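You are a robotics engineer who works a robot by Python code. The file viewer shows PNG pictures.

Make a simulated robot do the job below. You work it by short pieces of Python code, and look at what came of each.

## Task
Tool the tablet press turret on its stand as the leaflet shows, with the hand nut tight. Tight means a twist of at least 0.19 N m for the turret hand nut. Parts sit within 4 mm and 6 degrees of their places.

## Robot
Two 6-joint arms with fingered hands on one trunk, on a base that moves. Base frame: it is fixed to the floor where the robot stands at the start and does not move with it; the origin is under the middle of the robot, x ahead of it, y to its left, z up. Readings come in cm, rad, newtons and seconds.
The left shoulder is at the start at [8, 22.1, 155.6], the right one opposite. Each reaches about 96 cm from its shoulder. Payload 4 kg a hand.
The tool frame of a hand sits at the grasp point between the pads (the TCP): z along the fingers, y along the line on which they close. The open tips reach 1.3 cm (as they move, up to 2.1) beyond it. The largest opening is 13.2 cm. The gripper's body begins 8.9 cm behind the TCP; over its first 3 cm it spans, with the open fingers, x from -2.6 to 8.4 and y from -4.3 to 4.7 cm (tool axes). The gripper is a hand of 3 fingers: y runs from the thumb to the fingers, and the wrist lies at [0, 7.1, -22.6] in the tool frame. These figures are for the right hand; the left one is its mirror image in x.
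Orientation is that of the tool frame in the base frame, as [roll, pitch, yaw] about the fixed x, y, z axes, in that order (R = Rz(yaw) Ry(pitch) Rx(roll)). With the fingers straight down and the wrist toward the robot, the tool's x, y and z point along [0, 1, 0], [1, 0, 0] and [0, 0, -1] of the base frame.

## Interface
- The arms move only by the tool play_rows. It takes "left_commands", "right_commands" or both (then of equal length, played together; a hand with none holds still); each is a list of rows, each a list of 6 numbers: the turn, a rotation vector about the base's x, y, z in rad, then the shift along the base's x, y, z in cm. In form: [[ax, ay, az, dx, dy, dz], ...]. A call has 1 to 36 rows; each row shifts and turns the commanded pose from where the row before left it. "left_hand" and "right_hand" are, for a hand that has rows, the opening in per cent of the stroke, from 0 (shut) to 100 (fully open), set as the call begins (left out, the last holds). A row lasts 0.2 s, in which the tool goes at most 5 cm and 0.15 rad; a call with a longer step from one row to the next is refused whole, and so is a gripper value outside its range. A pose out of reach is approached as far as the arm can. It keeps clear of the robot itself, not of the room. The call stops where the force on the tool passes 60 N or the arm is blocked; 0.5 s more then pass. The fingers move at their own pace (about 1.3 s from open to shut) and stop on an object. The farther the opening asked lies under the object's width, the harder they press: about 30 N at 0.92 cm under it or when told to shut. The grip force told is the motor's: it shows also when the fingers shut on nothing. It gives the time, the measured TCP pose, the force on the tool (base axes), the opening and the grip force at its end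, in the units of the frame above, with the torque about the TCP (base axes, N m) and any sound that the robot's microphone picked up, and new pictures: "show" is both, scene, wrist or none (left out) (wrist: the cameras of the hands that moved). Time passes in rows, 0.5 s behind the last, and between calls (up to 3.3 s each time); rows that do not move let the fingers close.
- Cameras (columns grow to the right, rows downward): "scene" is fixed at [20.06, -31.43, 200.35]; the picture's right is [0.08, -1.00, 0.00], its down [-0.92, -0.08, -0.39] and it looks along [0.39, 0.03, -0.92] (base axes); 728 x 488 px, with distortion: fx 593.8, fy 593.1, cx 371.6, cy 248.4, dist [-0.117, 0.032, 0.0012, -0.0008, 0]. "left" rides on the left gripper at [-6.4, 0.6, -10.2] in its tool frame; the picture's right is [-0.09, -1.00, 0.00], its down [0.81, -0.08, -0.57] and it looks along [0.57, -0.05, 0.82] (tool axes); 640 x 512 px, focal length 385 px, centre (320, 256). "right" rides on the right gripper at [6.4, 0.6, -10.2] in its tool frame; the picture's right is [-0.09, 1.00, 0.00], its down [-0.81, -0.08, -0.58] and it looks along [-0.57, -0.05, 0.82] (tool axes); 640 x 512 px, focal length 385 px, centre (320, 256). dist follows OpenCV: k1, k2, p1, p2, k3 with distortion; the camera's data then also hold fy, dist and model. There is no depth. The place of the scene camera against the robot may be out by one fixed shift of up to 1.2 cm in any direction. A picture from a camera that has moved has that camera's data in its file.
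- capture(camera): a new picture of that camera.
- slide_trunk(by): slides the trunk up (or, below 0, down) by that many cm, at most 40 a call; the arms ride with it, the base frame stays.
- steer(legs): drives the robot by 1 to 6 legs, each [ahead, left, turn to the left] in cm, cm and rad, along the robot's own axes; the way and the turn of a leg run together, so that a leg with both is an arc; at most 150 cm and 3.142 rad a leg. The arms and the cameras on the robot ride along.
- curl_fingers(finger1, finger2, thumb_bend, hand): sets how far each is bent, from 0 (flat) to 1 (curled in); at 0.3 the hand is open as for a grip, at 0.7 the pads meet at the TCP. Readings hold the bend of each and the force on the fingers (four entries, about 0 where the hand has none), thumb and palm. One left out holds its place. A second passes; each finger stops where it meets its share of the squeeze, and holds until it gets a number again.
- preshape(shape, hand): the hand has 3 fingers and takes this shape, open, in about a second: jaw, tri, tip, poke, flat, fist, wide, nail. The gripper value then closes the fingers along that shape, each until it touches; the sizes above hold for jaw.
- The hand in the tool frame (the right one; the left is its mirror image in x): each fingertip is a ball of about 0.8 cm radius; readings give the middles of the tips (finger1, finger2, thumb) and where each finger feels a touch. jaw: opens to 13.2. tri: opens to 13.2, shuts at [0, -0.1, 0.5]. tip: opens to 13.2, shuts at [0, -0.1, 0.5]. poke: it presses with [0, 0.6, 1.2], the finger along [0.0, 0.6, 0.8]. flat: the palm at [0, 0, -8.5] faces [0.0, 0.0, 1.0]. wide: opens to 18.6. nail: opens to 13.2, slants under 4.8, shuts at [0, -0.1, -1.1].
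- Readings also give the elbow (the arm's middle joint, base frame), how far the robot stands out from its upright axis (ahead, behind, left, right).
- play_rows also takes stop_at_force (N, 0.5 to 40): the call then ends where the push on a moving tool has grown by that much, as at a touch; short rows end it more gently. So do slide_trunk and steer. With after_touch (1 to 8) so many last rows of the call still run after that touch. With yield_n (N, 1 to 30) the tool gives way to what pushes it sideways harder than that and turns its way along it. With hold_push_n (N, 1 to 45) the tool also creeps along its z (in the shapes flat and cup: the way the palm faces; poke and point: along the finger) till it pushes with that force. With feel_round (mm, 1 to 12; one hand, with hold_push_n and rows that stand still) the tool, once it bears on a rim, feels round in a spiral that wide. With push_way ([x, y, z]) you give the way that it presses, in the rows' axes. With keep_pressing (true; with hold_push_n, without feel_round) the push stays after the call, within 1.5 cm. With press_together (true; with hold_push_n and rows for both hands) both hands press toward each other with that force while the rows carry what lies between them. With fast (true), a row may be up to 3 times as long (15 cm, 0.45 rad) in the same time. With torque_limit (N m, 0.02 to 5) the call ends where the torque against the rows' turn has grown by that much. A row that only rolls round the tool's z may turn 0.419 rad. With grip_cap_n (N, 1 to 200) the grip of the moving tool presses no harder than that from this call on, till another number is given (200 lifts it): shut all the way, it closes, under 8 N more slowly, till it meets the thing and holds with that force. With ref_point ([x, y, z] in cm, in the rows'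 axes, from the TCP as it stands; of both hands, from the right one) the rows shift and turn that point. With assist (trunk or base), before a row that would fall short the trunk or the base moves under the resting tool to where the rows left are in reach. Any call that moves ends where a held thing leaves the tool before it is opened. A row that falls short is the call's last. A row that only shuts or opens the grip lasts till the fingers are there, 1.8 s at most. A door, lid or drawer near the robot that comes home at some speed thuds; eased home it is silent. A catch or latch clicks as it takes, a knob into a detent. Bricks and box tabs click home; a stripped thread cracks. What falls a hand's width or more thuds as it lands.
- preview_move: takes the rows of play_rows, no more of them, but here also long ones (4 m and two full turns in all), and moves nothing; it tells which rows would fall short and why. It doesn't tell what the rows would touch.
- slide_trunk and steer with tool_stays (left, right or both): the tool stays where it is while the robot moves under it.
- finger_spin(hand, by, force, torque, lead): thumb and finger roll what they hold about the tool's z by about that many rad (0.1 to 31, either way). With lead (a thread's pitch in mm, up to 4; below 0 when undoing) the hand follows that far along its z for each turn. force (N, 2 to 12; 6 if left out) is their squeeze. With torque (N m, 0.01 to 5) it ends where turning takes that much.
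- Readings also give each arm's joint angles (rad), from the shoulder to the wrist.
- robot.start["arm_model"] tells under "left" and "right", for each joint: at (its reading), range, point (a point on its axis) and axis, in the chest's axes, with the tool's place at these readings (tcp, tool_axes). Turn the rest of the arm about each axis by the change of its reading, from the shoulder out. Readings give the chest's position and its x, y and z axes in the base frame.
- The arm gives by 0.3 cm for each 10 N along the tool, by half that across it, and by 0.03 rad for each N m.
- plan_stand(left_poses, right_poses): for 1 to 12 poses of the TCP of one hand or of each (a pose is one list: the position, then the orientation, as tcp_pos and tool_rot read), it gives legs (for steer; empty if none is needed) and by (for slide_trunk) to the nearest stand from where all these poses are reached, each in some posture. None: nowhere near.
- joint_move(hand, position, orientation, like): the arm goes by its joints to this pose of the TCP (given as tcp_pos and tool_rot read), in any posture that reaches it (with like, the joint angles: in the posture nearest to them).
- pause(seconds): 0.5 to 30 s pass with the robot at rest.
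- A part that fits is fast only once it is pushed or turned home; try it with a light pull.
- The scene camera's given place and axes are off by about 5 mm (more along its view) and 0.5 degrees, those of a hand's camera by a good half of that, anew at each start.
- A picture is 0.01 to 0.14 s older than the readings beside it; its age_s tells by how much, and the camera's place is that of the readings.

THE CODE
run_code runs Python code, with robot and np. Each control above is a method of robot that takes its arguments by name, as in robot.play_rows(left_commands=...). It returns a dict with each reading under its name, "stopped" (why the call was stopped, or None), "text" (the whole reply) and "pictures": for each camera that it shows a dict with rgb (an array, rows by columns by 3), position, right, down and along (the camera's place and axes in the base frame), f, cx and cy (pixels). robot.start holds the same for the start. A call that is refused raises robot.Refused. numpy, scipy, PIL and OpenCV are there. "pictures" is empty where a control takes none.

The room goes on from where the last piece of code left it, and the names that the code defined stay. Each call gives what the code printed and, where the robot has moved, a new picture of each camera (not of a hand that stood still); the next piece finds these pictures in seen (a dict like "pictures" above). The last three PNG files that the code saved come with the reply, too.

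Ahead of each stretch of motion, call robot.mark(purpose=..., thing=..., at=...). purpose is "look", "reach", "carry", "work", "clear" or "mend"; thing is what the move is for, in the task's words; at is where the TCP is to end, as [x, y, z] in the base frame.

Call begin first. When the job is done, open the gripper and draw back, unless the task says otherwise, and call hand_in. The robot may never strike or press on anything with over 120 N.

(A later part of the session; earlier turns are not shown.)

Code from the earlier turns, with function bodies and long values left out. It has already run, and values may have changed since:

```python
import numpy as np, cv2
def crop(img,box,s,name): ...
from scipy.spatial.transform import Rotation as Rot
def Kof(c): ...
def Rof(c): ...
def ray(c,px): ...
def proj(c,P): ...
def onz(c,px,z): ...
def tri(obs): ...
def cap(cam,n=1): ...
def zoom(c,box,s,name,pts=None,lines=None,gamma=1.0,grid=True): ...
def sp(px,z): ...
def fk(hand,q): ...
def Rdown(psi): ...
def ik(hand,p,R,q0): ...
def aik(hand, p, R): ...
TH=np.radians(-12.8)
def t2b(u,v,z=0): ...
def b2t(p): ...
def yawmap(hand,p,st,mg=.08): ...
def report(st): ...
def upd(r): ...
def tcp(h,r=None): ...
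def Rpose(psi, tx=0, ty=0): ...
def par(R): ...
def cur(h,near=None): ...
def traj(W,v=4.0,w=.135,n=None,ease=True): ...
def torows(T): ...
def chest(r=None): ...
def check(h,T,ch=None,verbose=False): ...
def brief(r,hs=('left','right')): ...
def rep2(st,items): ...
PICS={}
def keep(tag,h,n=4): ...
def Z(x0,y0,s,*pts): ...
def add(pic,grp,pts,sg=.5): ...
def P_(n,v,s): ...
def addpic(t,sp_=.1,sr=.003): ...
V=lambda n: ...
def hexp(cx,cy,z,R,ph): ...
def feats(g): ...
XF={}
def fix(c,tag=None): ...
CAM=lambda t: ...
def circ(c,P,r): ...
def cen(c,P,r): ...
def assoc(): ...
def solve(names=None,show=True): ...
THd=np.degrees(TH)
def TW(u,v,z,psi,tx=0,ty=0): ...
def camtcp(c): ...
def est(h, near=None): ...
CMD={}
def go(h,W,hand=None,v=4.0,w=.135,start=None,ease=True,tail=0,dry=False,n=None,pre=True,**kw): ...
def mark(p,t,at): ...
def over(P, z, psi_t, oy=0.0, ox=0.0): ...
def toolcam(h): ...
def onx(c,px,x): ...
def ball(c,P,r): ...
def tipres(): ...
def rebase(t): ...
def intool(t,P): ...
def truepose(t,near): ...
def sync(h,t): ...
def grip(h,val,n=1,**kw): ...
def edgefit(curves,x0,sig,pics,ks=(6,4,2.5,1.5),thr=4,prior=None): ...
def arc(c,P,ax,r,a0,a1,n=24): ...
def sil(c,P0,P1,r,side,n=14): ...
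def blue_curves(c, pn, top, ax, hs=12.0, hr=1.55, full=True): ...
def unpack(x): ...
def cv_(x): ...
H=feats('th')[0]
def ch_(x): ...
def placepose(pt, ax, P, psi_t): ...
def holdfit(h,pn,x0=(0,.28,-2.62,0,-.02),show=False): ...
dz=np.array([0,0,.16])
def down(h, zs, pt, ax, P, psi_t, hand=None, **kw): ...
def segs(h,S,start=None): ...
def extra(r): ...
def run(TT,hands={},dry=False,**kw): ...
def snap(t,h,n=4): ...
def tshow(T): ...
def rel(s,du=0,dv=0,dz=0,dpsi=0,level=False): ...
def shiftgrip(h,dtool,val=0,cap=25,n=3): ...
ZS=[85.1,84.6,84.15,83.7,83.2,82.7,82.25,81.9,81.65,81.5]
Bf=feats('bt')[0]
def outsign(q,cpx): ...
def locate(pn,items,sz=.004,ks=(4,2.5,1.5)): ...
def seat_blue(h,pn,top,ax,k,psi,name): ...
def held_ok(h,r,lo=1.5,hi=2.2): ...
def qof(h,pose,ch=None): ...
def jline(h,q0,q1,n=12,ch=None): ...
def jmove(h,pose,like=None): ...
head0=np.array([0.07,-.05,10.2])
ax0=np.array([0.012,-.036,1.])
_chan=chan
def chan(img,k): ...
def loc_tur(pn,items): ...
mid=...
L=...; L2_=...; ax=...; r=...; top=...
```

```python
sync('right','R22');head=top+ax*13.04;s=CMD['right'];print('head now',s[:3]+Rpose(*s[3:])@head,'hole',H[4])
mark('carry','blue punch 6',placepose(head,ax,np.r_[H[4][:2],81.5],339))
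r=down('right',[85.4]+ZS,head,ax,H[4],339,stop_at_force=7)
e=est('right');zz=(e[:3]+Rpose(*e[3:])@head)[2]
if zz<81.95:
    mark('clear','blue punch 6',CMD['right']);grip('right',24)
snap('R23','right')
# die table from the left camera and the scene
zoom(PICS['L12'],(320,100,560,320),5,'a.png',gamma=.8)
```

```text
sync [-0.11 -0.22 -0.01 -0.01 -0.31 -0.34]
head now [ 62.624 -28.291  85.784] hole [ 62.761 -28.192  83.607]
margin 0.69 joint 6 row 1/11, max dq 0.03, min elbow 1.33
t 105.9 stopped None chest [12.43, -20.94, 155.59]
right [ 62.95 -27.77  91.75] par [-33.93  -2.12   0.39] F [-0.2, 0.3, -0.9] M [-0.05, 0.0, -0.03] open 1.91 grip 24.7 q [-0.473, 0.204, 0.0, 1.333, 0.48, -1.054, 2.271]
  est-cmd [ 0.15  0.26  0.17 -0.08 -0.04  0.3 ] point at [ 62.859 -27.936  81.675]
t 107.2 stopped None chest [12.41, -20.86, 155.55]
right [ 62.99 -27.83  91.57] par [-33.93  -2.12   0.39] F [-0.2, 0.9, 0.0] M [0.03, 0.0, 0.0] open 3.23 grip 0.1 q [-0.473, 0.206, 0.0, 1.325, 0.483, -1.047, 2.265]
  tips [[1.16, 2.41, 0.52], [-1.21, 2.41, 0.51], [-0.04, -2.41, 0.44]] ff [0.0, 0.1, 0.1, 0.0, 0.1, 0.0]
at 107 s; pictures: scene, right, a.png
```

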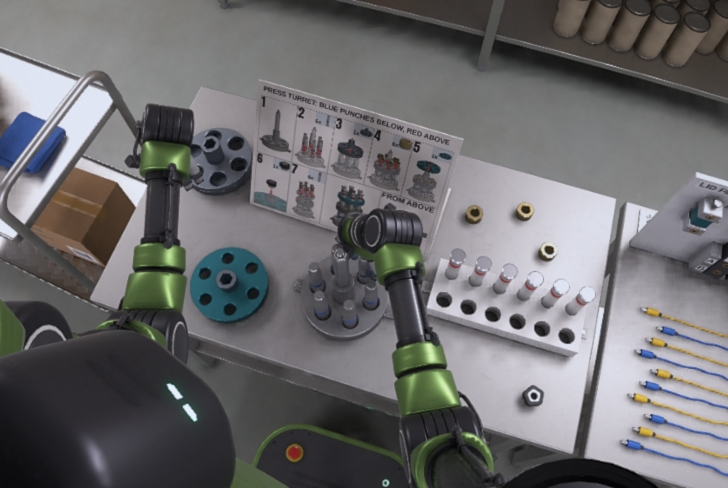

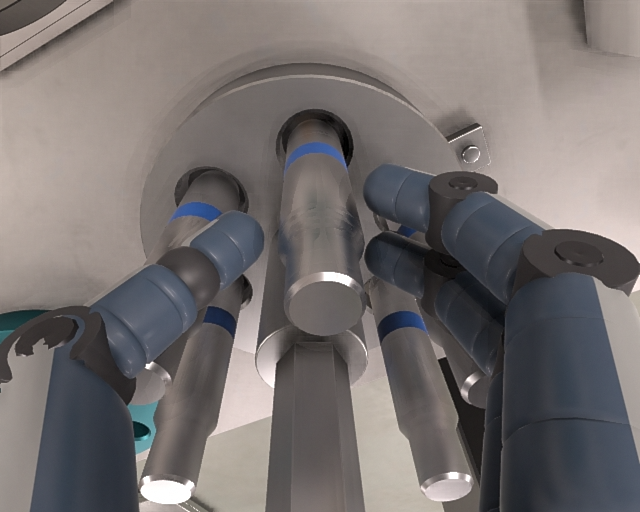

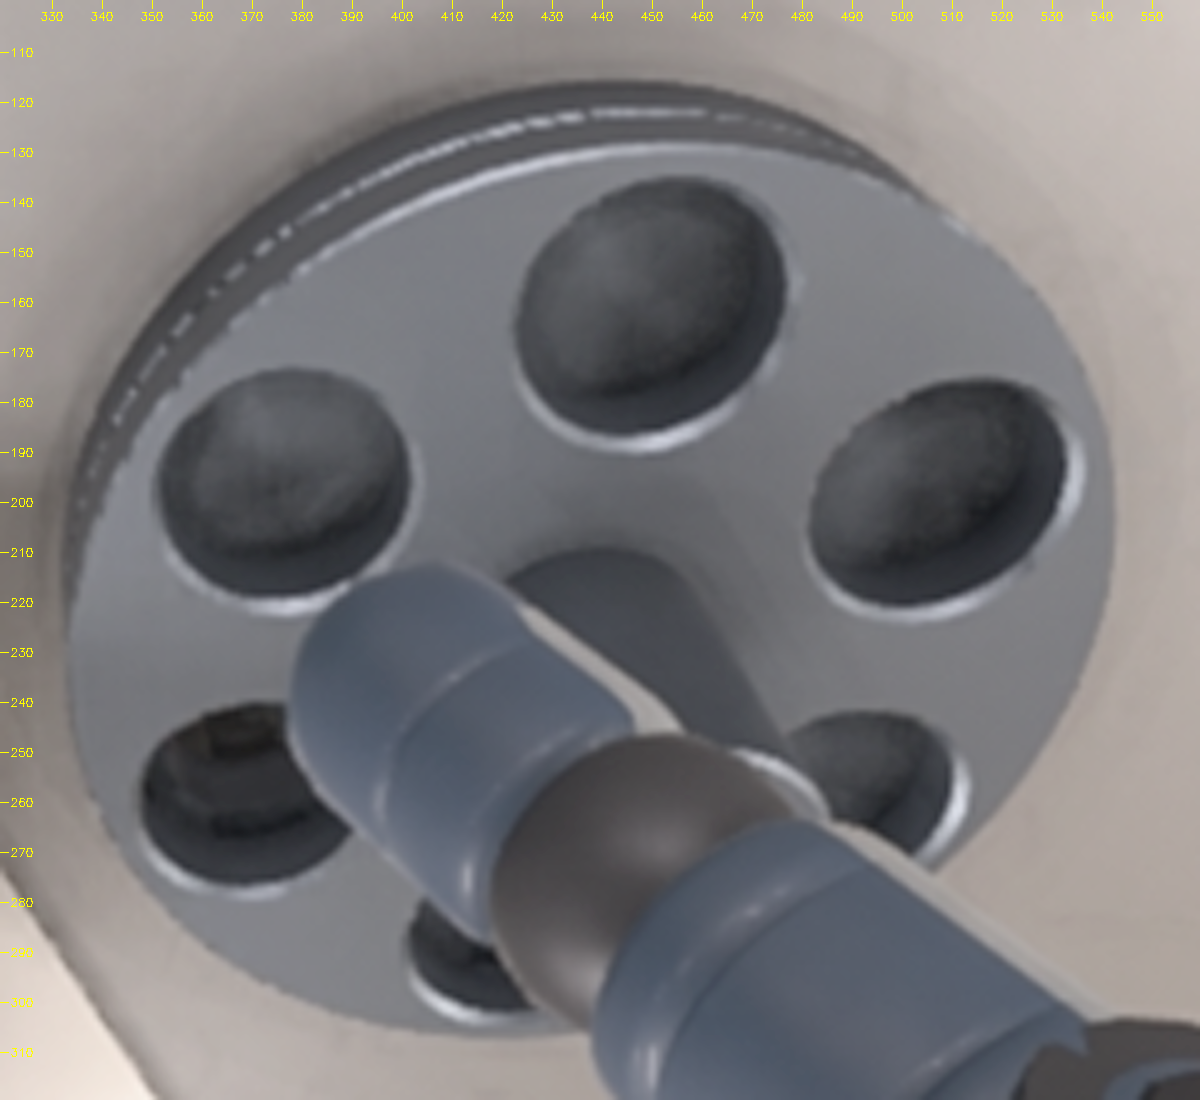

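```python
P_('dt',[89.3,9,83.5,np.radians(5)],[2,2,1.5,.3]);P_('dhz',[90],3)
XF['dh']=lambda:(hexp(V('dt')[0],V('dt')[1],V('dt')[2],V('tur')[3],V('dt')[3]),2.1)
XF['dhub']=lambda:(np.array([[V('dt')[0],V('dt')[1],V('dhz')[0]]]),2.0)
add('L12','dh',Z(320,100,5,(655,314.5),(944.5,499),(288.5,491.5)))
add('S0','dh',Z(140,70,5,(480,366),(493,470),(391,544),(276,510),(265,403)),.35);add('S0','dhub',Z(140,70,5,(351,370)),.35)
add('L12','gh',[(131.5,50.5),(65,91.5)],1.2)
solve(['dt','dhz','p_L12'])
print('die table',b2t(V('dt')[:3]),np.degrees(V('dt')[3]-TH))
c=CAM('L12');S=CAM('S0')
n=np.cross(ray(c,(271,207)),ray(c,(343,512)))
def hit(c2,px): v=ray(c2,px);return c2['position']+v*((c['position']-c2['position'])@n)/(v@n)
print('TL',b2t(hit(S,(258.3,78.7))),'BL',b2t(hit(S,(249.7,203.5))),b2t(onz(S,(249.7,203.5),80.3)),'BR',b2t(onz(S,(426,260),80.3)))
for z in (98,100,102,104): print(z,b2t(onz(S,(258.3,78.7),z)),b2t(onz(S,(463.3,138.5),z)))
print('corners',[b2t(onz(S,p,80.1)) for p in [(201,86.5),(616,198),(90,298),(575,453)]])
L=[circ(c,P,2.1) for P in feats('dh')[0]]+[circ(c,feats('dhub')[0][0],2.0),circ(c,V('dt')[:3],8.4),circ(c,np.r_[V('dt')[:2],80.1],8.4)]
zoom(PICS['L12'],(320,100,560,320),5,'a.png',lines=L,gamma=.8)
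t=V('tur');L=[circ(S,[t[0],t[1],z],r) for z,r in [(104.6,1.15),(106.4,.8)]]
zoom(PICS['S1'],(170,110,270,210),10,'b.png',lines=[circ(S,feats('dhub')[0][0],2.0)])
```

```text
dt [89.031  8.729 83.312  0.288] +- [0.074 0.049 0.126 0.005]
dhz [88.9] +- [0.176]
p_L12 [-0.074 -0.049 -0.056 -0.001  0.002 -0.002] +- [0.061 0.062 0.059 0.003 0.003 0.002]
rms 0.4206152400663087
die table [84.885 28.237 83.312] 29.320595085526527
TL [ 92.751  16.608 106.261] BL [77.206 16.945 80.59 ] [77.328 17.052 80.3  ] BR [ 76.216 -24.838  80.3  ]
98 [98.543 20.458 98.   ] [ 97.118 -25.342  98.   ]
100 [ 97.141  19.526 100.   ] [ 95.743 -25.379 100.   ]
102 [ 95.739  18.594 102.   ] [ 94.369 -25.416 102.   ]
104 [ 94.337  17.662 104.   ] [ 92.995 -25.453 104.   ]
corners [array([104.552,  41.859,  80.1  ]), array([104.983, -63.245,  80.1  ]), array([45.543, 41.932, 80.1  ]), array([ 45.849, -64.097,  80.1  ])]
at 107 s; pictures: a.png, b.png
```

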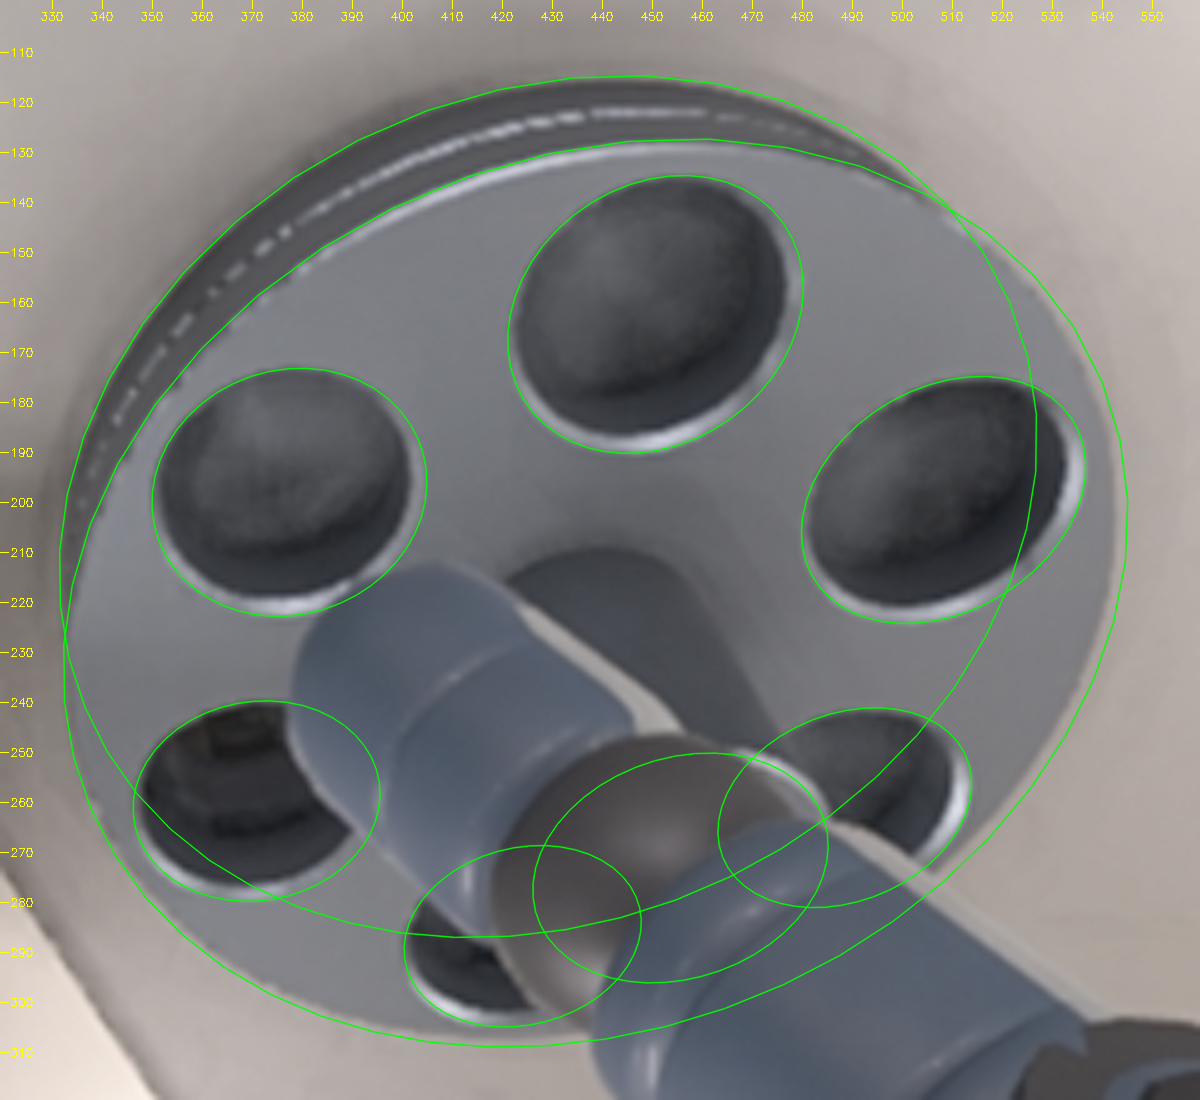

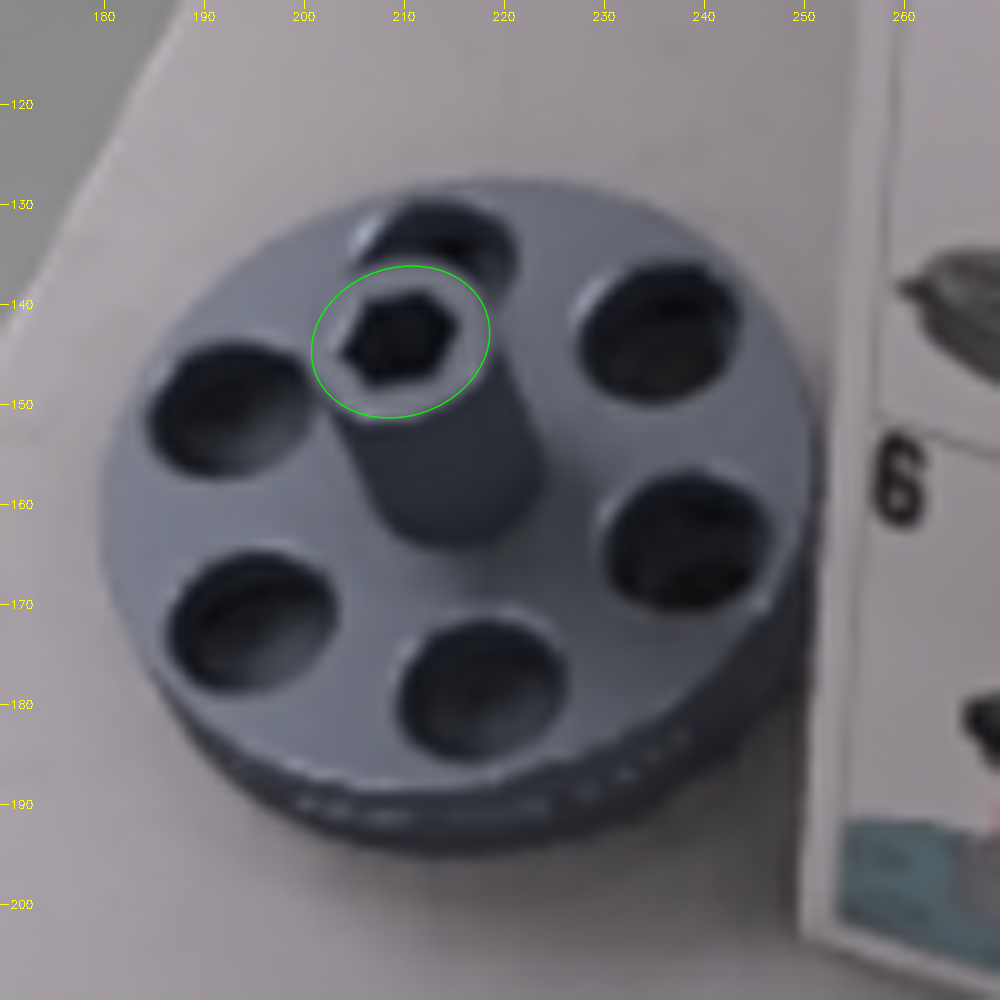

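```python
s=CMD['right'];a=TW(52.5,-35,101,325);mark('clear','blue punch 6',a)
r=run({'right':segs('right',[([rel(s,.1,-.05,3.4),rel(s,1.0,-1,6.2,0,True),TW(66,-22,99.5,334),a],4.2)])},)
snap('R24','right');keep('S24','scene',6)
D=np.r_[V('dt')[:2],0]
g=over(D,87.85,337,.15);cp,cR=chest()
for dzz in (-8,-9,-10): print(dzz,check('left',np.array([g,g,rel(g,0,0,3)]),(cp+[0,0,dzz],cR)))
for ps in (270,278,290): print(ps,check('left',np.array([over(V('tur'),z,ps) for z in (115.5,115.5,108,99)]),(cp+[0,0,2],cR)))
```

```text
right 10 rows; margin 0.39 joint 3 row 10/10, max dq 0.10, min elbow 1.33
t 109.8 stopped None chest [12.27, -20.93, 155.46]
right [ 43.63 -45.71 100.97] par [-47.9    0.16   0.42] F [0.6, 0.2, -0.5] M [0.0, 0.02, 0.02] open 3.25 grip 0.0 q [0.038, -0.368, 0.0, 2.178, 0.579, -1.415, 2.173]
   right cmd [ 43.44 -45.76 101.   312.2    0.     0.  ] est-cmd [ 0.14  0.2   0.08 -0.07  0.24  0.39]
-8 margin 0.54 joint 3 row 1/2, max dq 0.19, min elbow 0.58
-9 margin 0.62 joint 3 row 1/2, max dq 0.16, min elbow 0.65
-10 margin 0.68 joint 3 row 1/2, max dq 0.14, min elbow 0.71
270 margin 0.22 joint 6 row 1/3, max dq 0.25, min elbow 1.83
278 margin 0.34 joint 6 row 1/3, max dq 0.24, min elbow 1.81
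290 margin 0.31 joint 5 row 1/3, max dq 0.23, min elbow 1.78
at 110 s; pictures: scene, right
```

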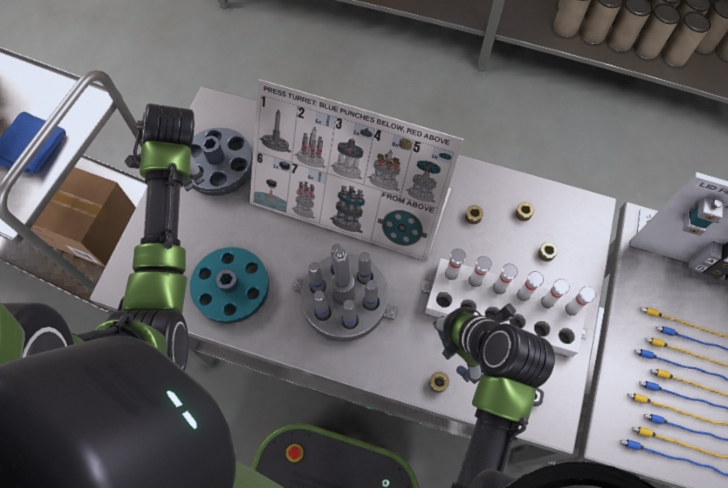

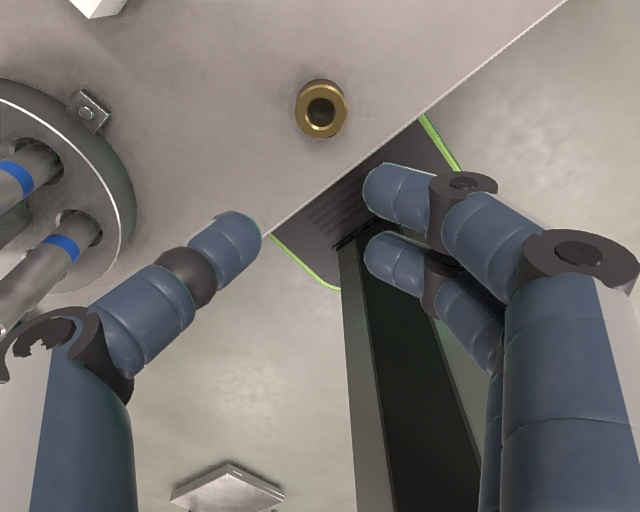

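```python
for dzz in (-6,-7,-8):
    print(dzz,'pick',check('left',np.array([over(D,87.85,332,.15)]*2),(cp+[0,0,dzz],cR)))
    for ps in (268,273,278): print('   ',ps,qof('left',over(V('tur'),115.5,ps),(cp+[0,0,dzz],cR)).round(2),qof('left',over(V('tur'),99,ps),(cp+[0,0,dzz],cR)).round(2))
    for w in [TW(78,26,98,325),TW(70,15,112,305),TW(66,3,115.5,288)]: print('   way',qof('left',w,(cp+[0,0,dzz],cR)).round(2))
```

```text
-6 pick margin 0.42 joint 3 row 1/1, max dq 0.00, min elbow 0.45
    268 [-0.45  0.19  0.    2.3  -0.27 -1.82 -2.88] [-0.45 -0.06  0.    2.03 -0.27 -1.32 -2.75]
    273 [-0.47  0.19  0.    2.29 -0.34 -1.84 -2.82] [-0.47 -0.05  0.    2.02 -0.33 -1.35 -2.65]
    278 [-0.48  0.2   0.    2.28 -0.4  -1.86 -2.76] [-0.48 -0.04  0.    2.01 -0.39 -1.38 -2.56]
   way [ 0.3   0.39  0.    1.41 -0.43 -1.25 -2.47]
   way [ 0.15  0.25  0.    2.07 -0.29 -1.67 -2.81]
   way [-0.11  0.2   0.    2.28 -0.28 -1.82 -2.88]
-7 pick margin 0.52 joint 3 row 1/1, max dq 0.00, min elbow 0.55
    268 [-0.45  0.21  0.    2.31 -0.28 -1.85 -2.89] [-0.45 -0.05  0.    2.05 -0.27 -1.35 -2.76]
    273 [-0.47  0.21  0.    2.3  -0.34 -1.87 -2.83] [-0.47 -0.04  0.    2.04 -0.33 -1.38 -2.66]
    278 [-0.48  0.22  0.    2.29 -0.41 -1.89 -2.77] [-0.48 -0.04  0.    2.03 -0.39 -1.41 -2.58]
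   way [ 0.3   0.4   0.    1.43 -0.43 -1.27 -2.48]
   way [ 0.15  0.26  0.    2.08 -0.29 -1.7  -2.82]
   way [-0.11  0.22  0.    2.29 -0.28 -1.85 -2.89]
-8 pick margin 0.60 joint 3 row 1/1, max dq 0.00, min elbow 0.63
    268 [-0.45  0.23  0.    2.32 -0.28 -1.88 -2.9 ] [-0.45 -0.04  0.    2.07 -0.27 -1.38 -2.76]
    273 [-0.47  0.24  0.    2.31 -0.35 -1.9  -2.84] [-0.47 -0.03  0.    2.06 -0.33 -1.41 -2.67]
    278 [-0.48  0.24  0.    2.3  -0.41 -1.91 -2.79] [-0.48 -0.03  0.    2.05 -0.39 -1.44 -2.59]
   way [ 0.3   0.4   0.    1.46 -0.42 -1.3  -2.49]
   way [ 0.15  0.28  0.    2.1  -0.29 -1.72 -2.83]
   way [-0.11  0.24  0.    2.29 -0.28 -1.88 -2.9 ]
at 110 s; pictures: none, as the robot has not moved
```

```python
def trunk(by,**kw):
    z0={h:est(h) for h in CMD}
    r=upd(robot.slide_trunk(by=by,**kw));brief(r);extra(r)
    for h in CMD:
        e=est(h,CMD[h][3]);c=CMD[h].copy()
        if kw.get('tool_stays') not in (h,'both'): c[2]+=by
        print('  ',h,'est-cmd',(e-c).round(2));CMD[h]=(c+e)/2 if np.abs(e-c)[:3].max()<.5 else e
    return r
g=over(D,91.5,335,.15);mark('reach','die table',g)
trunk(-6.5)
r=run({'left':segs('left',[([TW(79,27,93,330),g],3.0)])},{'left':46})
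snap('L25','left');c=CAM('L25');DH=feats('dh')[0]
L=[circ(c,P,2.1) for P in DH]+[circ(c,feats('dhub')[0][0],2.0),circ(c,V('dt')[:3],8.3)]
zoom(PICS['L25'],(130,40,510,380),3.5 if False else 3,'a.png',lines=L,gamma=.8)
```

```text
t 111.1 stopped None chest [12.11, -20.9, 149.22]
left [75.6   8.46 93.49] par [-48.01   0.02  -0.03] F [0.0, -0.1, -0.5] M [0.0, -0.01, 0.01] open 3.64 grip 0.2 q [0.33, 0.211, 0.0, 1.55, -0.417, -1.194, -2.475]
right [ 43.69 -45.66  94.68] par [-47.9    0.16   0.42] F [-0.7, 0.6, -0.4] M [0.0, -0.01, -0.04] open 3.25 grip 0.0 q [0.037, -0.37, 0.0, 2.178, 0.578, -1.414, 2.173]
   left est-cmd [-0.18  0.01  0.04 -0.25 -0.05  0.06]
   right est-cmd [0.1  0.19 0.11 0.   0.19 0.4 ]
left 6 rows; margin 0.56 joint 6 row 1/6, max dq 0.19, min elbow 0.71
t 113.7 stopped None chest [12.2, -20.94, 149.27]
left [89.17  8.89 91.45] par [-37.87   0.39  -0.3 ] F [0.2, -0.7, 0.1] M [-0.02, 0.0, 0.01] open 6.06 grip 0.1 q [0.293, 0.682, 0.0, 0.749, -0.609, -1.004, -2.082]
   left cmd [ 89.12   8.85  91.5  322.2    0.     0.  ] est-cmd [-0.07  0.02 -0.01 -0.11  0.35 -0.26]
at 114 s; pictures: scene, right, left, a.png
```

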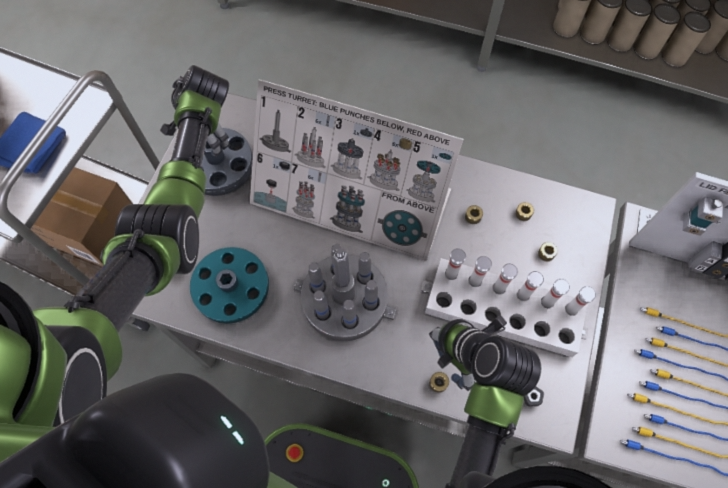

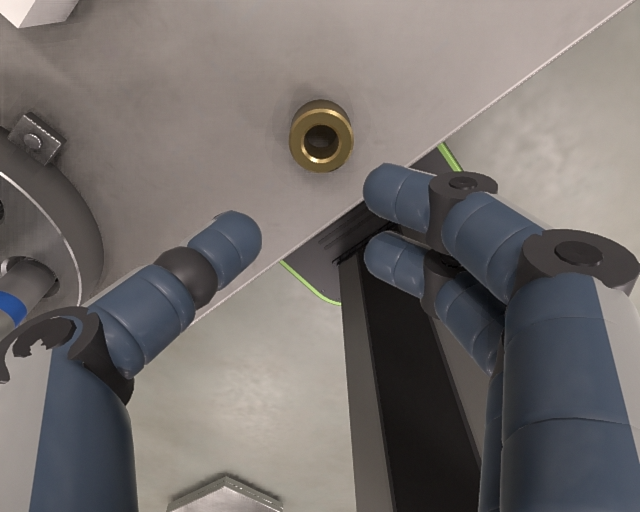

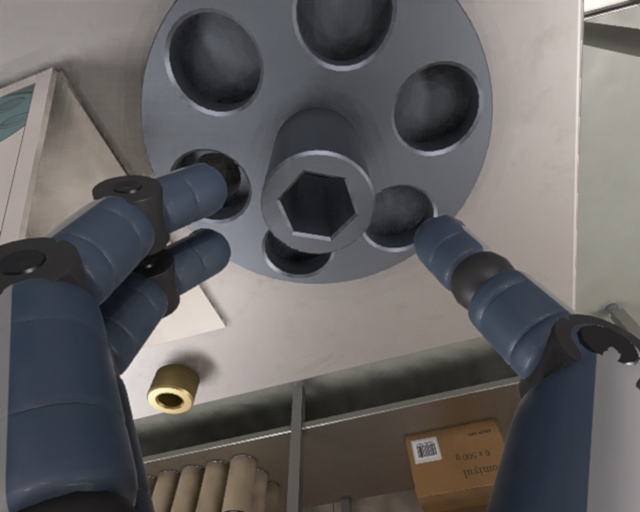

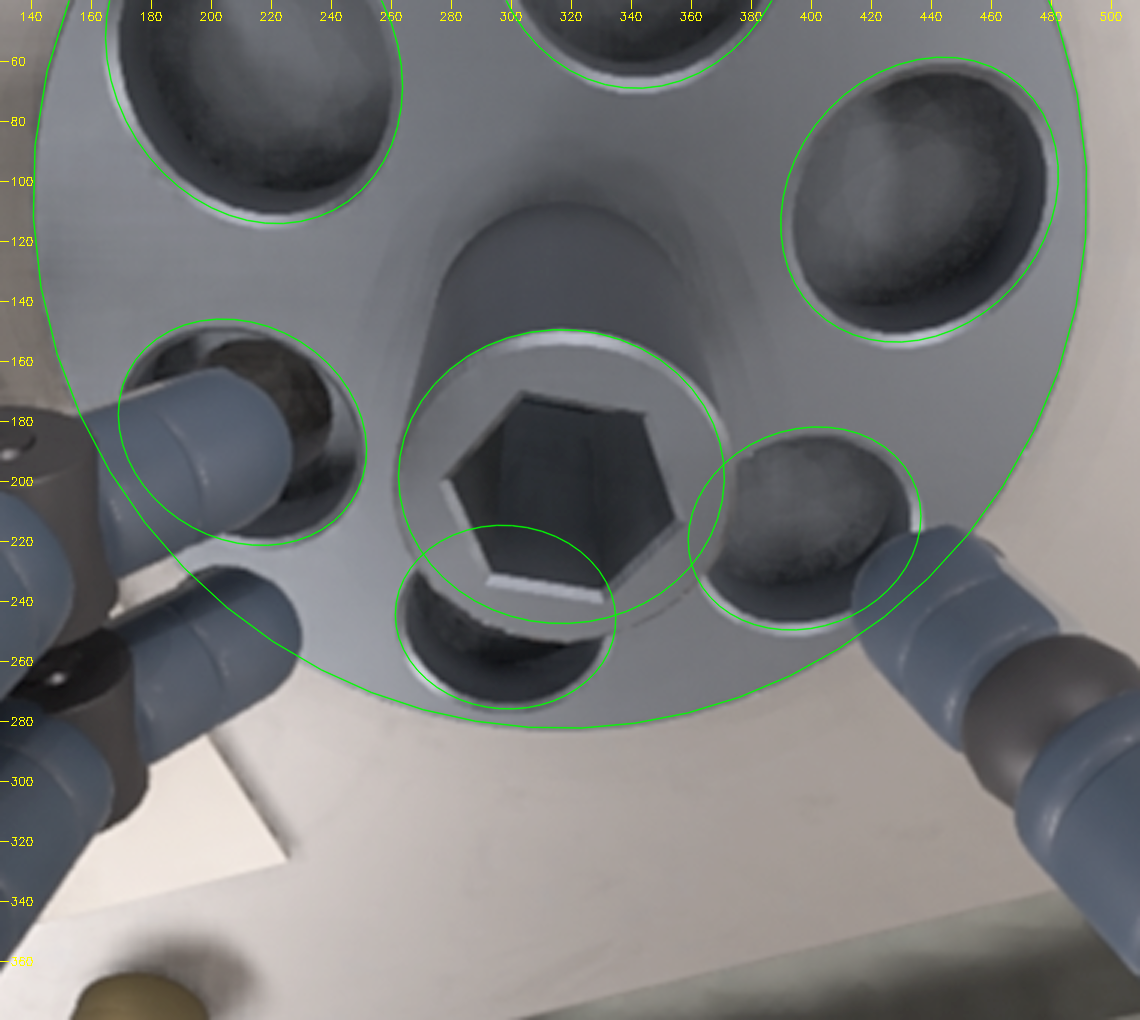

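```python
def cpts(c,P,R,r,a0,a1,n=None):
    n=n or max(8,int(abs(a1-a0)/7));a=np.radians(np.linspace(a0,a1,n))
    return proj(c,P+r*(np.cos(a)[:,None]*R[:,0]+np.sin(a)[:,None]*R[:,1]))
def plate_curves(c,pn,P,R,sh,vis):
    # P centre of the plate's top, R its axes (z up, x toward a hole); sh: rin, rout, Rplate, hub r, hub h, hex a/f half
    o=[];z=R[:,2]
    for k,a0,a1 in vis['holes']:
        Q=P+5.8*(np.cos(k*np.pi/3)*R[:,0]+np.sin(k*np.pi/3)*R[:,1])
        q=arc(c,Q-z*(sh[1]-sh[0]),z,sh[0],a0,a1,max(8,int((a1-a0)/8)));o.append((pn,q,'l',outsign(q,proj(c,Q))))
    for a0,a1 in vis['rim']: o.append((pn,arc(c,P-z*.1,z,sh[2],a0,a1,20),vis.get('rimch','y'),0))
    o.append((pn,arc(c,P+z*(sh[4]-.12),z,sh[3],-60,60,16),'y',0))
    for k in vis.get('hex',range(6)):
        n=np.cos(k*np.pi/3)*R[:,0]+np.sin(k*np.pi/3)*R[:,1];t=np.cross(z,n);m=P+z*(sh[4]-.1)+n*sh[5]
        q=proj(c,np.linspace(m-t*.55,m+t*.55,8));o.append((pn,q,'l',outsign(q,proj(c,P+z*sh[4]))))
    return o
Rz=lambda a:Rot.from_rotvec([0,0,a]).as_matrix()
c=CAM('L25');print([proj(c,p).round() for p in DH])
vis=dict(holes=[(0,-80,180),(1,-180,180),(2,110,250),(3,-180,180),(5,130,230)],rim=[(60,100),(-100,-50),(150,200)])
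def cv_(x): return plate_curves(c,'L25',np.r_[x[:2],x[2]],Rz(x[3]),x[4:],vis)
x,sd,q=edgefit(cv_,[*V('dt'),1.95,2.1,8.3,2.05,5.8,1.25],[.2,.2,.05,.03,.1,.01,.1,.1,.4,.1],PICS,ks=(6,4,2,1.5));print(x,sd,q)
zoom(PICS['L25'],(130,0,510,300),4,'a.png',lines=[k[1] for k in cv_(x)],gamma=.8)
p=tri([(CAM('L25'),(170.3,400)),(CAM('L12'),(329.3,395))]);print(p,b2t(p[0]),b2t(onz(c,(170.3,400),82.23)))
```

```text
[array([397., 218.]), array([436., 109.]), array([343.,  12.]), array([215.,  64.]), array([211., 186.]), array([298., 247.])]
[89.076  8.727 83.463  0.289  1.927  2.103  8.294  2.088  5.721  1.212] [0.005 0.004 0.02  0.001 0.004 0.01  0.01  0.008 0.02  0.004] [(0.75, 0.25), (0.89, 0.24), (0.82, 0.01), (0.98, 0.24), (1.0, 0.0), (1.0, 0.25), (1.0, 0.02), (1.0, 0.26), (1.0, 0.25), (1.0, 0.28), (1.0, 0.0), (1.0, 0.28), (1.0, 0.27), (1.0, 0.24), (1.0, 0.12)]
(array([100.623, -13.285,  82.109]), [array([ 0.1, -1.7]), array([0.2, 1.2])]) [101.065   9.337  82.109] [101.125   9.337  82.23 ]
at 114 s; pictures: a.png
```

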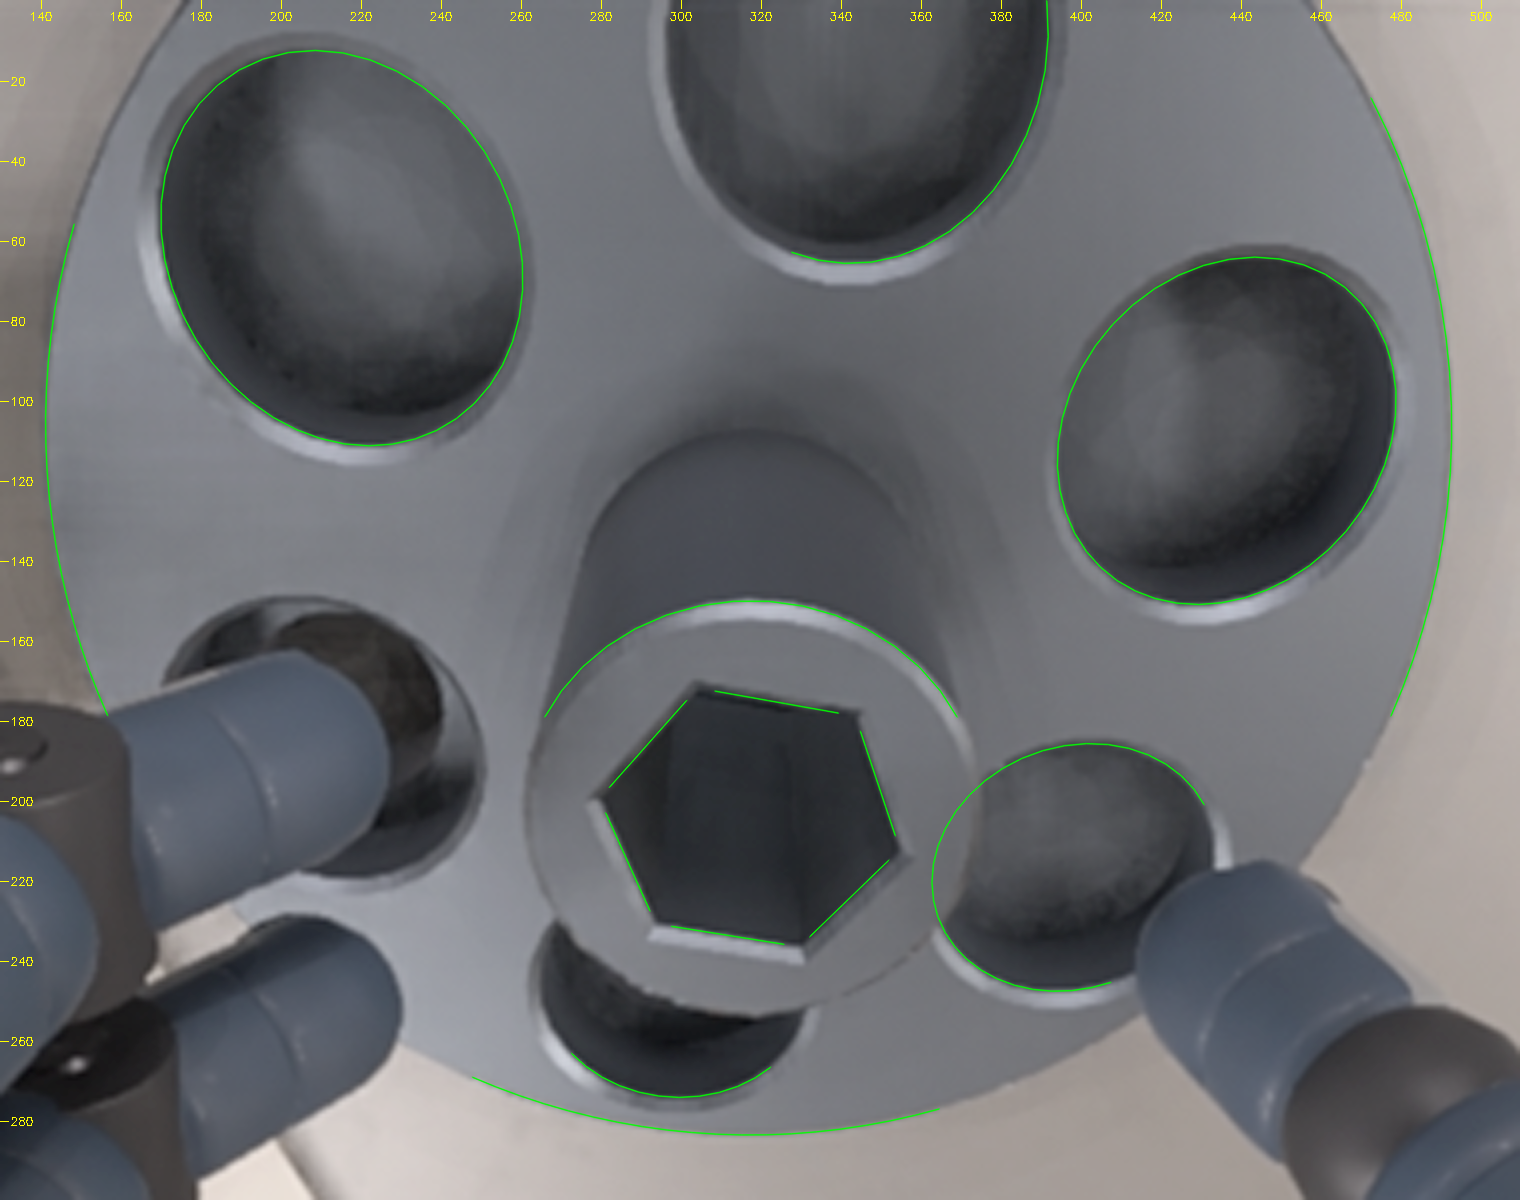

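```python
SHD=x[4:].copy();DT=x[:4].copy()
sync('left','L25');g=over(DT,88.05,335,.15);mark('reach','die table',g)
r=run({'left':segs('left',[([g],1.6)])})
r=shiftgrip('left',[0,0,0],0,200,4)
snap('L26','left')
```

```text
sync [-0.07  0.02 -0.01 -0.11  0.35 -0.26]
left 4 rows; margin 0.39 joint 3 row 4/4, max dq 0.10, min elbow 0.43
t 114.8 stopped None chest [12.33, -20.95, 149.3]
left [89.25  8.91 87.86] par [-37.93  -0.25  -0.17] F [0.1, -0.4, 0.2] M [0.01, 0.03, -0.03] open 6.06 grip 0.0 q [0.297, 0.766, 0.0, 0.494, -0.672, -0.866, -1.963]
   left cmd [ 89.17   8.85  88.05 322.2    0.     0.  ] est-cmd [ 0.03  0.07 -0.06 -0.11 -0.18 -0.1 ]
t 117.2 stopped None chest [12.37, -20.9, 149.3]
left [89.23  8.86 87.83] par [-37.76  -0.28   0.07] F [0.6, 2.6, 0.0] M [-0.02, 0.01, 0.02] open 3.58 grip 30.1 q [0.298, 0.775, 0.0, 0.476, -0.672, -0.862, -1.958]
  tips [[-1.17, 2.63, 0.49], [1.25, 2.65, 0.5], [0.04, -2.4, 0.27]] ff [13.7, 13.7, 0.0, 0.0, 29.3, 0.0]
at 117 s; pictures: scene, left
```

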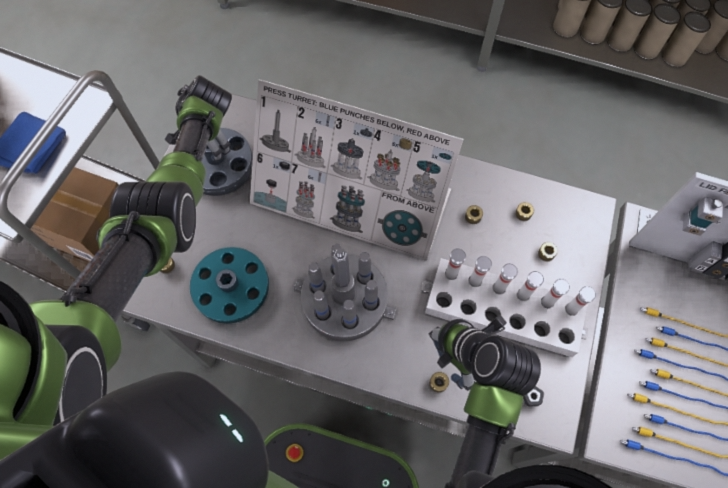

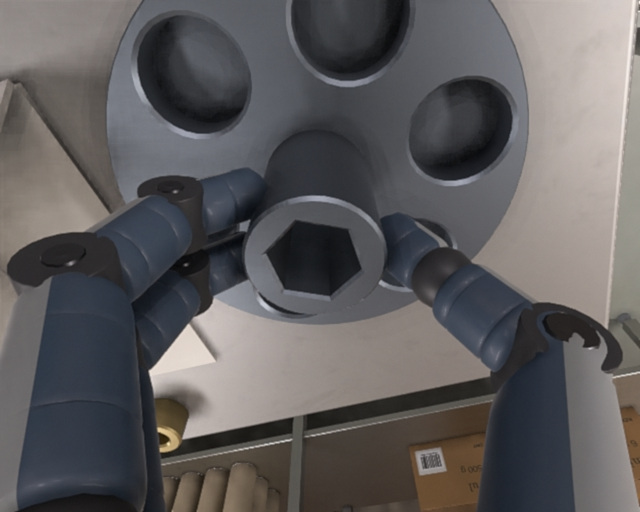

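```python
s=CMD['left'];mark('carry','die table',over(V('tur'),115.5,276))
r=run({'left':segs('left',[([rel(s,-.3,0,2),rel(s,-1.5,0,4.5)],1.4)])})
snap('L27','left')
def platefit(h,pn,P0,R0,sh,vis,ks=(8,5,2.5,1.5)):
    cT=toolcam(h)
    def cv(x): return plate_curves(cT,pn,P0+x[:3],Rot.from_rotvec(x[3:]).as_matrix()@R0,sh,vis)
    x,sd,q=edgefit(cv,np.zeros(6),[.3,.3,.3,.03,.03,.03],PICS,ks=ks)
    P=P0+x[:3];R=Rot.from_rotvec(x[3:]).as_matrix()@R0;print('plate in tool',P,'axis',R[:,2],'d',x,'sd',sd,q)
    return P,R,[k[1] for k in cv(x)]
p=truepose('L26',322);Rt=Rpose(*p[3:]);P0=Rt.T@(DT[:3]-p[:3]);R0=Rt.T@Rz(DT[3]);print(P0)
visH=dict(holes=[(1,-180,180),(2,100,260),(3,-180,180)],rim=[(35,85),(-100,-45),(160,200)])
P0,R0,L=platefit('left','L26',P0,R0,SHD,visH)
P1,R1,L=platefit('left','L27',P0,R0,SHD,visH)
zoom(PICS['L27'],(90,0,550,340),3,'a.png',lines=L,gamma=.8)
```

```text
left 5 rows; margin 0.50 joint 3 row 1/5, max dq 0.13, min elbow 0.46
t 118.8 stopped None chest [12.64, -20.73, 149.21]
left [87.8   9.35 92.35] par [-37.82  -0.21   0.16] F [0.1, -0.8, -15.1] M [-0.01, -0.01, 0.03] open 3.19 grip 29.8 q [0.305, 0.613, 0.0, 0.913, -0.562, -1.08, -2.157]
   left cmd [ 87.71   9.18  92.55 322.2    0.     0.  ] est-cmd [ 0.1   0.06 -0.14 -0.07 -0.27  0.16]
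[-0.003  0.142  4.514]
plate in tool [0.036 0.165 4.47 ] axis [ 0.001  0.005 -1.   ] d [ 0.039  0.023 -0.043 -0.     0.001 -0.   ] sd [0.004 0.003 0.006 0.001 0.001 0.001] [(0.87, 0.24), (0.85, 0.23), (0.78, 0.27), (0.8, 0.52), (1.0, 0.13), (1.0, 0.04), (1.0, 0.19), (1.0, 0.04), (1.0, 0.02), (1.0, 0.42), (0.75, 0.18), (1.0, 0.02), (1.0, 0.02)]
plate in tool [0.085 0.042 4.664] axis [-0.002  0.039 -0.999] d [ 0.049 -0.123  0.194  0.034  0.002  0.013] sd [0.003 0.003 0.006 0.001 0.001 0.001] [(0.91, 0.01), (0.9, 0.24), (0.84, 0.25), (0.75, 0.49), (1.0, 0.01), (1.0, 0.01), (1.0, 0.02), (1.0, 0.01), (1.0, 0.27), (1.0, 0.24), (1.0, 0.25), (1.0, 0.12), (1.0, 0.24)]
at 119 s; pictures: scene, left, a.png
```

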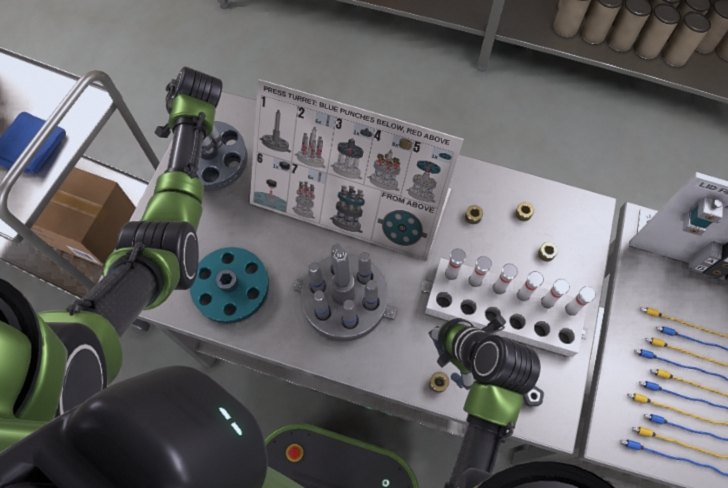

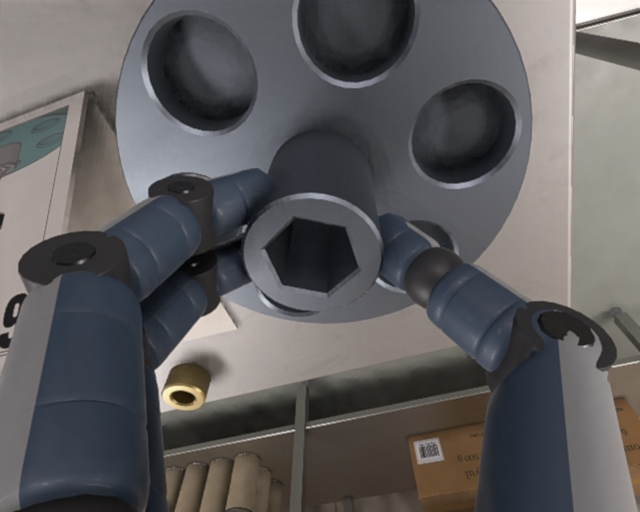

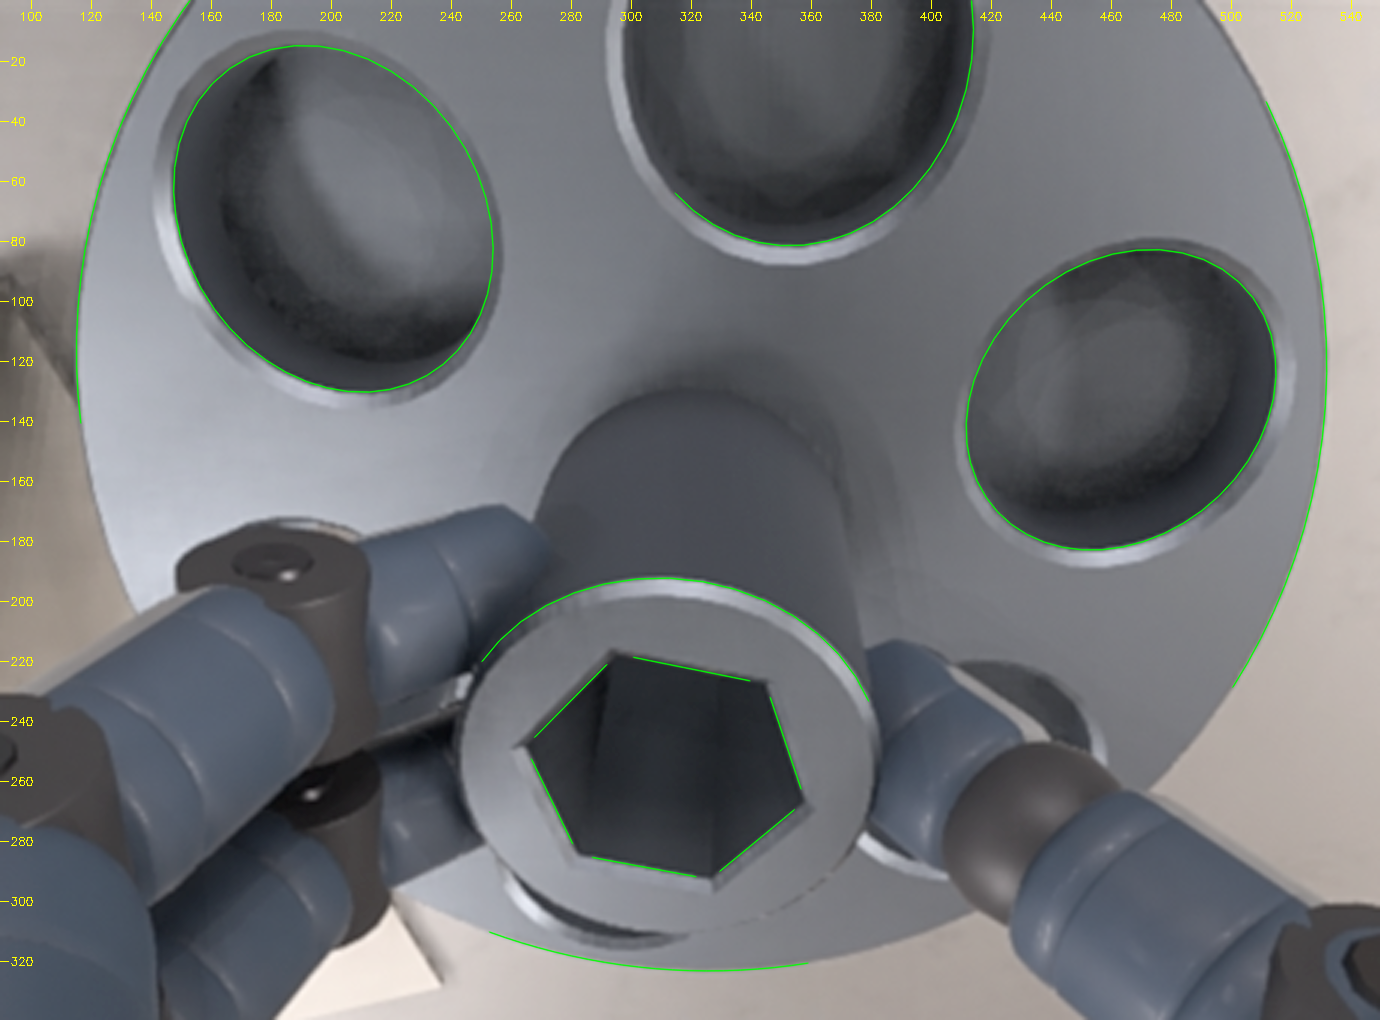

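```python
def platepose(P,R,zt,psi_near,ctr=None,ph=None):
    # TCP pose with the plate level, its top centre at height zt over the shaft
    ctr=V('tur')[:2] if ctr is None else ctr;ph=V('tur')[4] if ph is None else ph;best=None
    for k in range(6):
        Rt=Rz(ph+k*np.pi/3)@R.T;a=par(Rt);a[0]+=360*np.round((psi_near+THd-a[0])/360)
        if best is None or abs(a[0]-psi_near-THd)<abs(best[3]-psi_near-THd): best=np.r_[np.r_[ctr,zt]-Rt@P,a]
    return best
g=platepose(P1,R1,111.6,276);print(g,g[3]-THd)
T=segs('left',[([TW(78,26,100,326),TW(72,17,111.5,310),TW(66.5,3,116.3,292,g[4],g[5]),g],3.2)]);tshow(T)
mark('carry','die table',g)
r=run({'left':T});snap('L28','left');keep('S28','scene',8)
P2,R2_,L=platefit('left','L28',P1,R1,SHD,visH)
zoom(PICS['L28'],(0,0,640,512),2,'a.png',lines=L,gamma=.8)
```

```text
[ 58.726 -24.213 116.259 263.776   0.332   2.217] 276.57590883517344
[[ 83.5  28.4  92.6 335. ]
 [ 82.5  28.1  93.8 333.6]
 [ 80.7  27.4  96.2 330.7]
 [ 78.9  26.5  98.7 327.7]
 [ 77.3  25.5 101.1 324.6]
 [ 76.   24.1 103.7 321.6]
 [ 74.9  22.5 106.1 318.6]
 [ 73.9  20.6 108.4 315.5]
 [ 72.8  18.5 110.4 312.3]
 [ 71.5  16.1 112.1 308.6]
 [ 70.3  13.5 113.4 305. ]
 [ 69.3  10.8 114.6 301.5]
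 [ 68.2   8.  115.5 298. ]
 [ 67.2   5.1 116.2 294.5]
 [ 66.2   2.1 116.3 290.9]
 [ 65.3  -0.9 116.3 287.4]
 [ 64.4  -3.9 116.3 283.9]
 [ 63.5  -6.9 116.3 280.5]
 [ 62.9  -9.4 116.3 277.9]
 [ 62.6 -10.6 116.3 276.6]]
left 19 rows; margin 0.09 joint 5 row 18/19, max dq 0.20, min elbow 0.92
t 123.7 stopped None chest [12.38, -21.01, 149.15]
left [ 58.88 -24.43 116.22] par [-96.2    0.27   2.48] F [-0.5, -0.5, -14.5] M [0.02, -0.04, 0.0] open 3.08 grip 30.4 q [-0.456, 0.237, 0.0, 2.279, -0.36, -1.916, -2.801]
   left cmd [ 58.73 -24.21 116.26 263.78   0.33   2.22] est-cmd [ 0.06 -0.14 -0.05 -0.08 -0.03  0.15]
plate in tool [0.133 0.014 4.871] axis [-0.011  0.03  -0.999] d [ 0.048 -0.028  0.207 -0.009  0.009  0.004] sd [0.003 0.003 0.007 0.001 0.001 0.001] [(0.78, 0.01), (0.85, 0.23), (1.0, 0.24), (0.65, 0.23), (0.95, 0.25), (0.95, 0.24), (1.0, 0.0), (1.0, 0.25), (1.0, 0.25), (1.0, 0.25), (1.0, 0.25), (1.0, 0.0), (1.0, 0.26)]
at 124 s; pictures: scene, left, a.png
```

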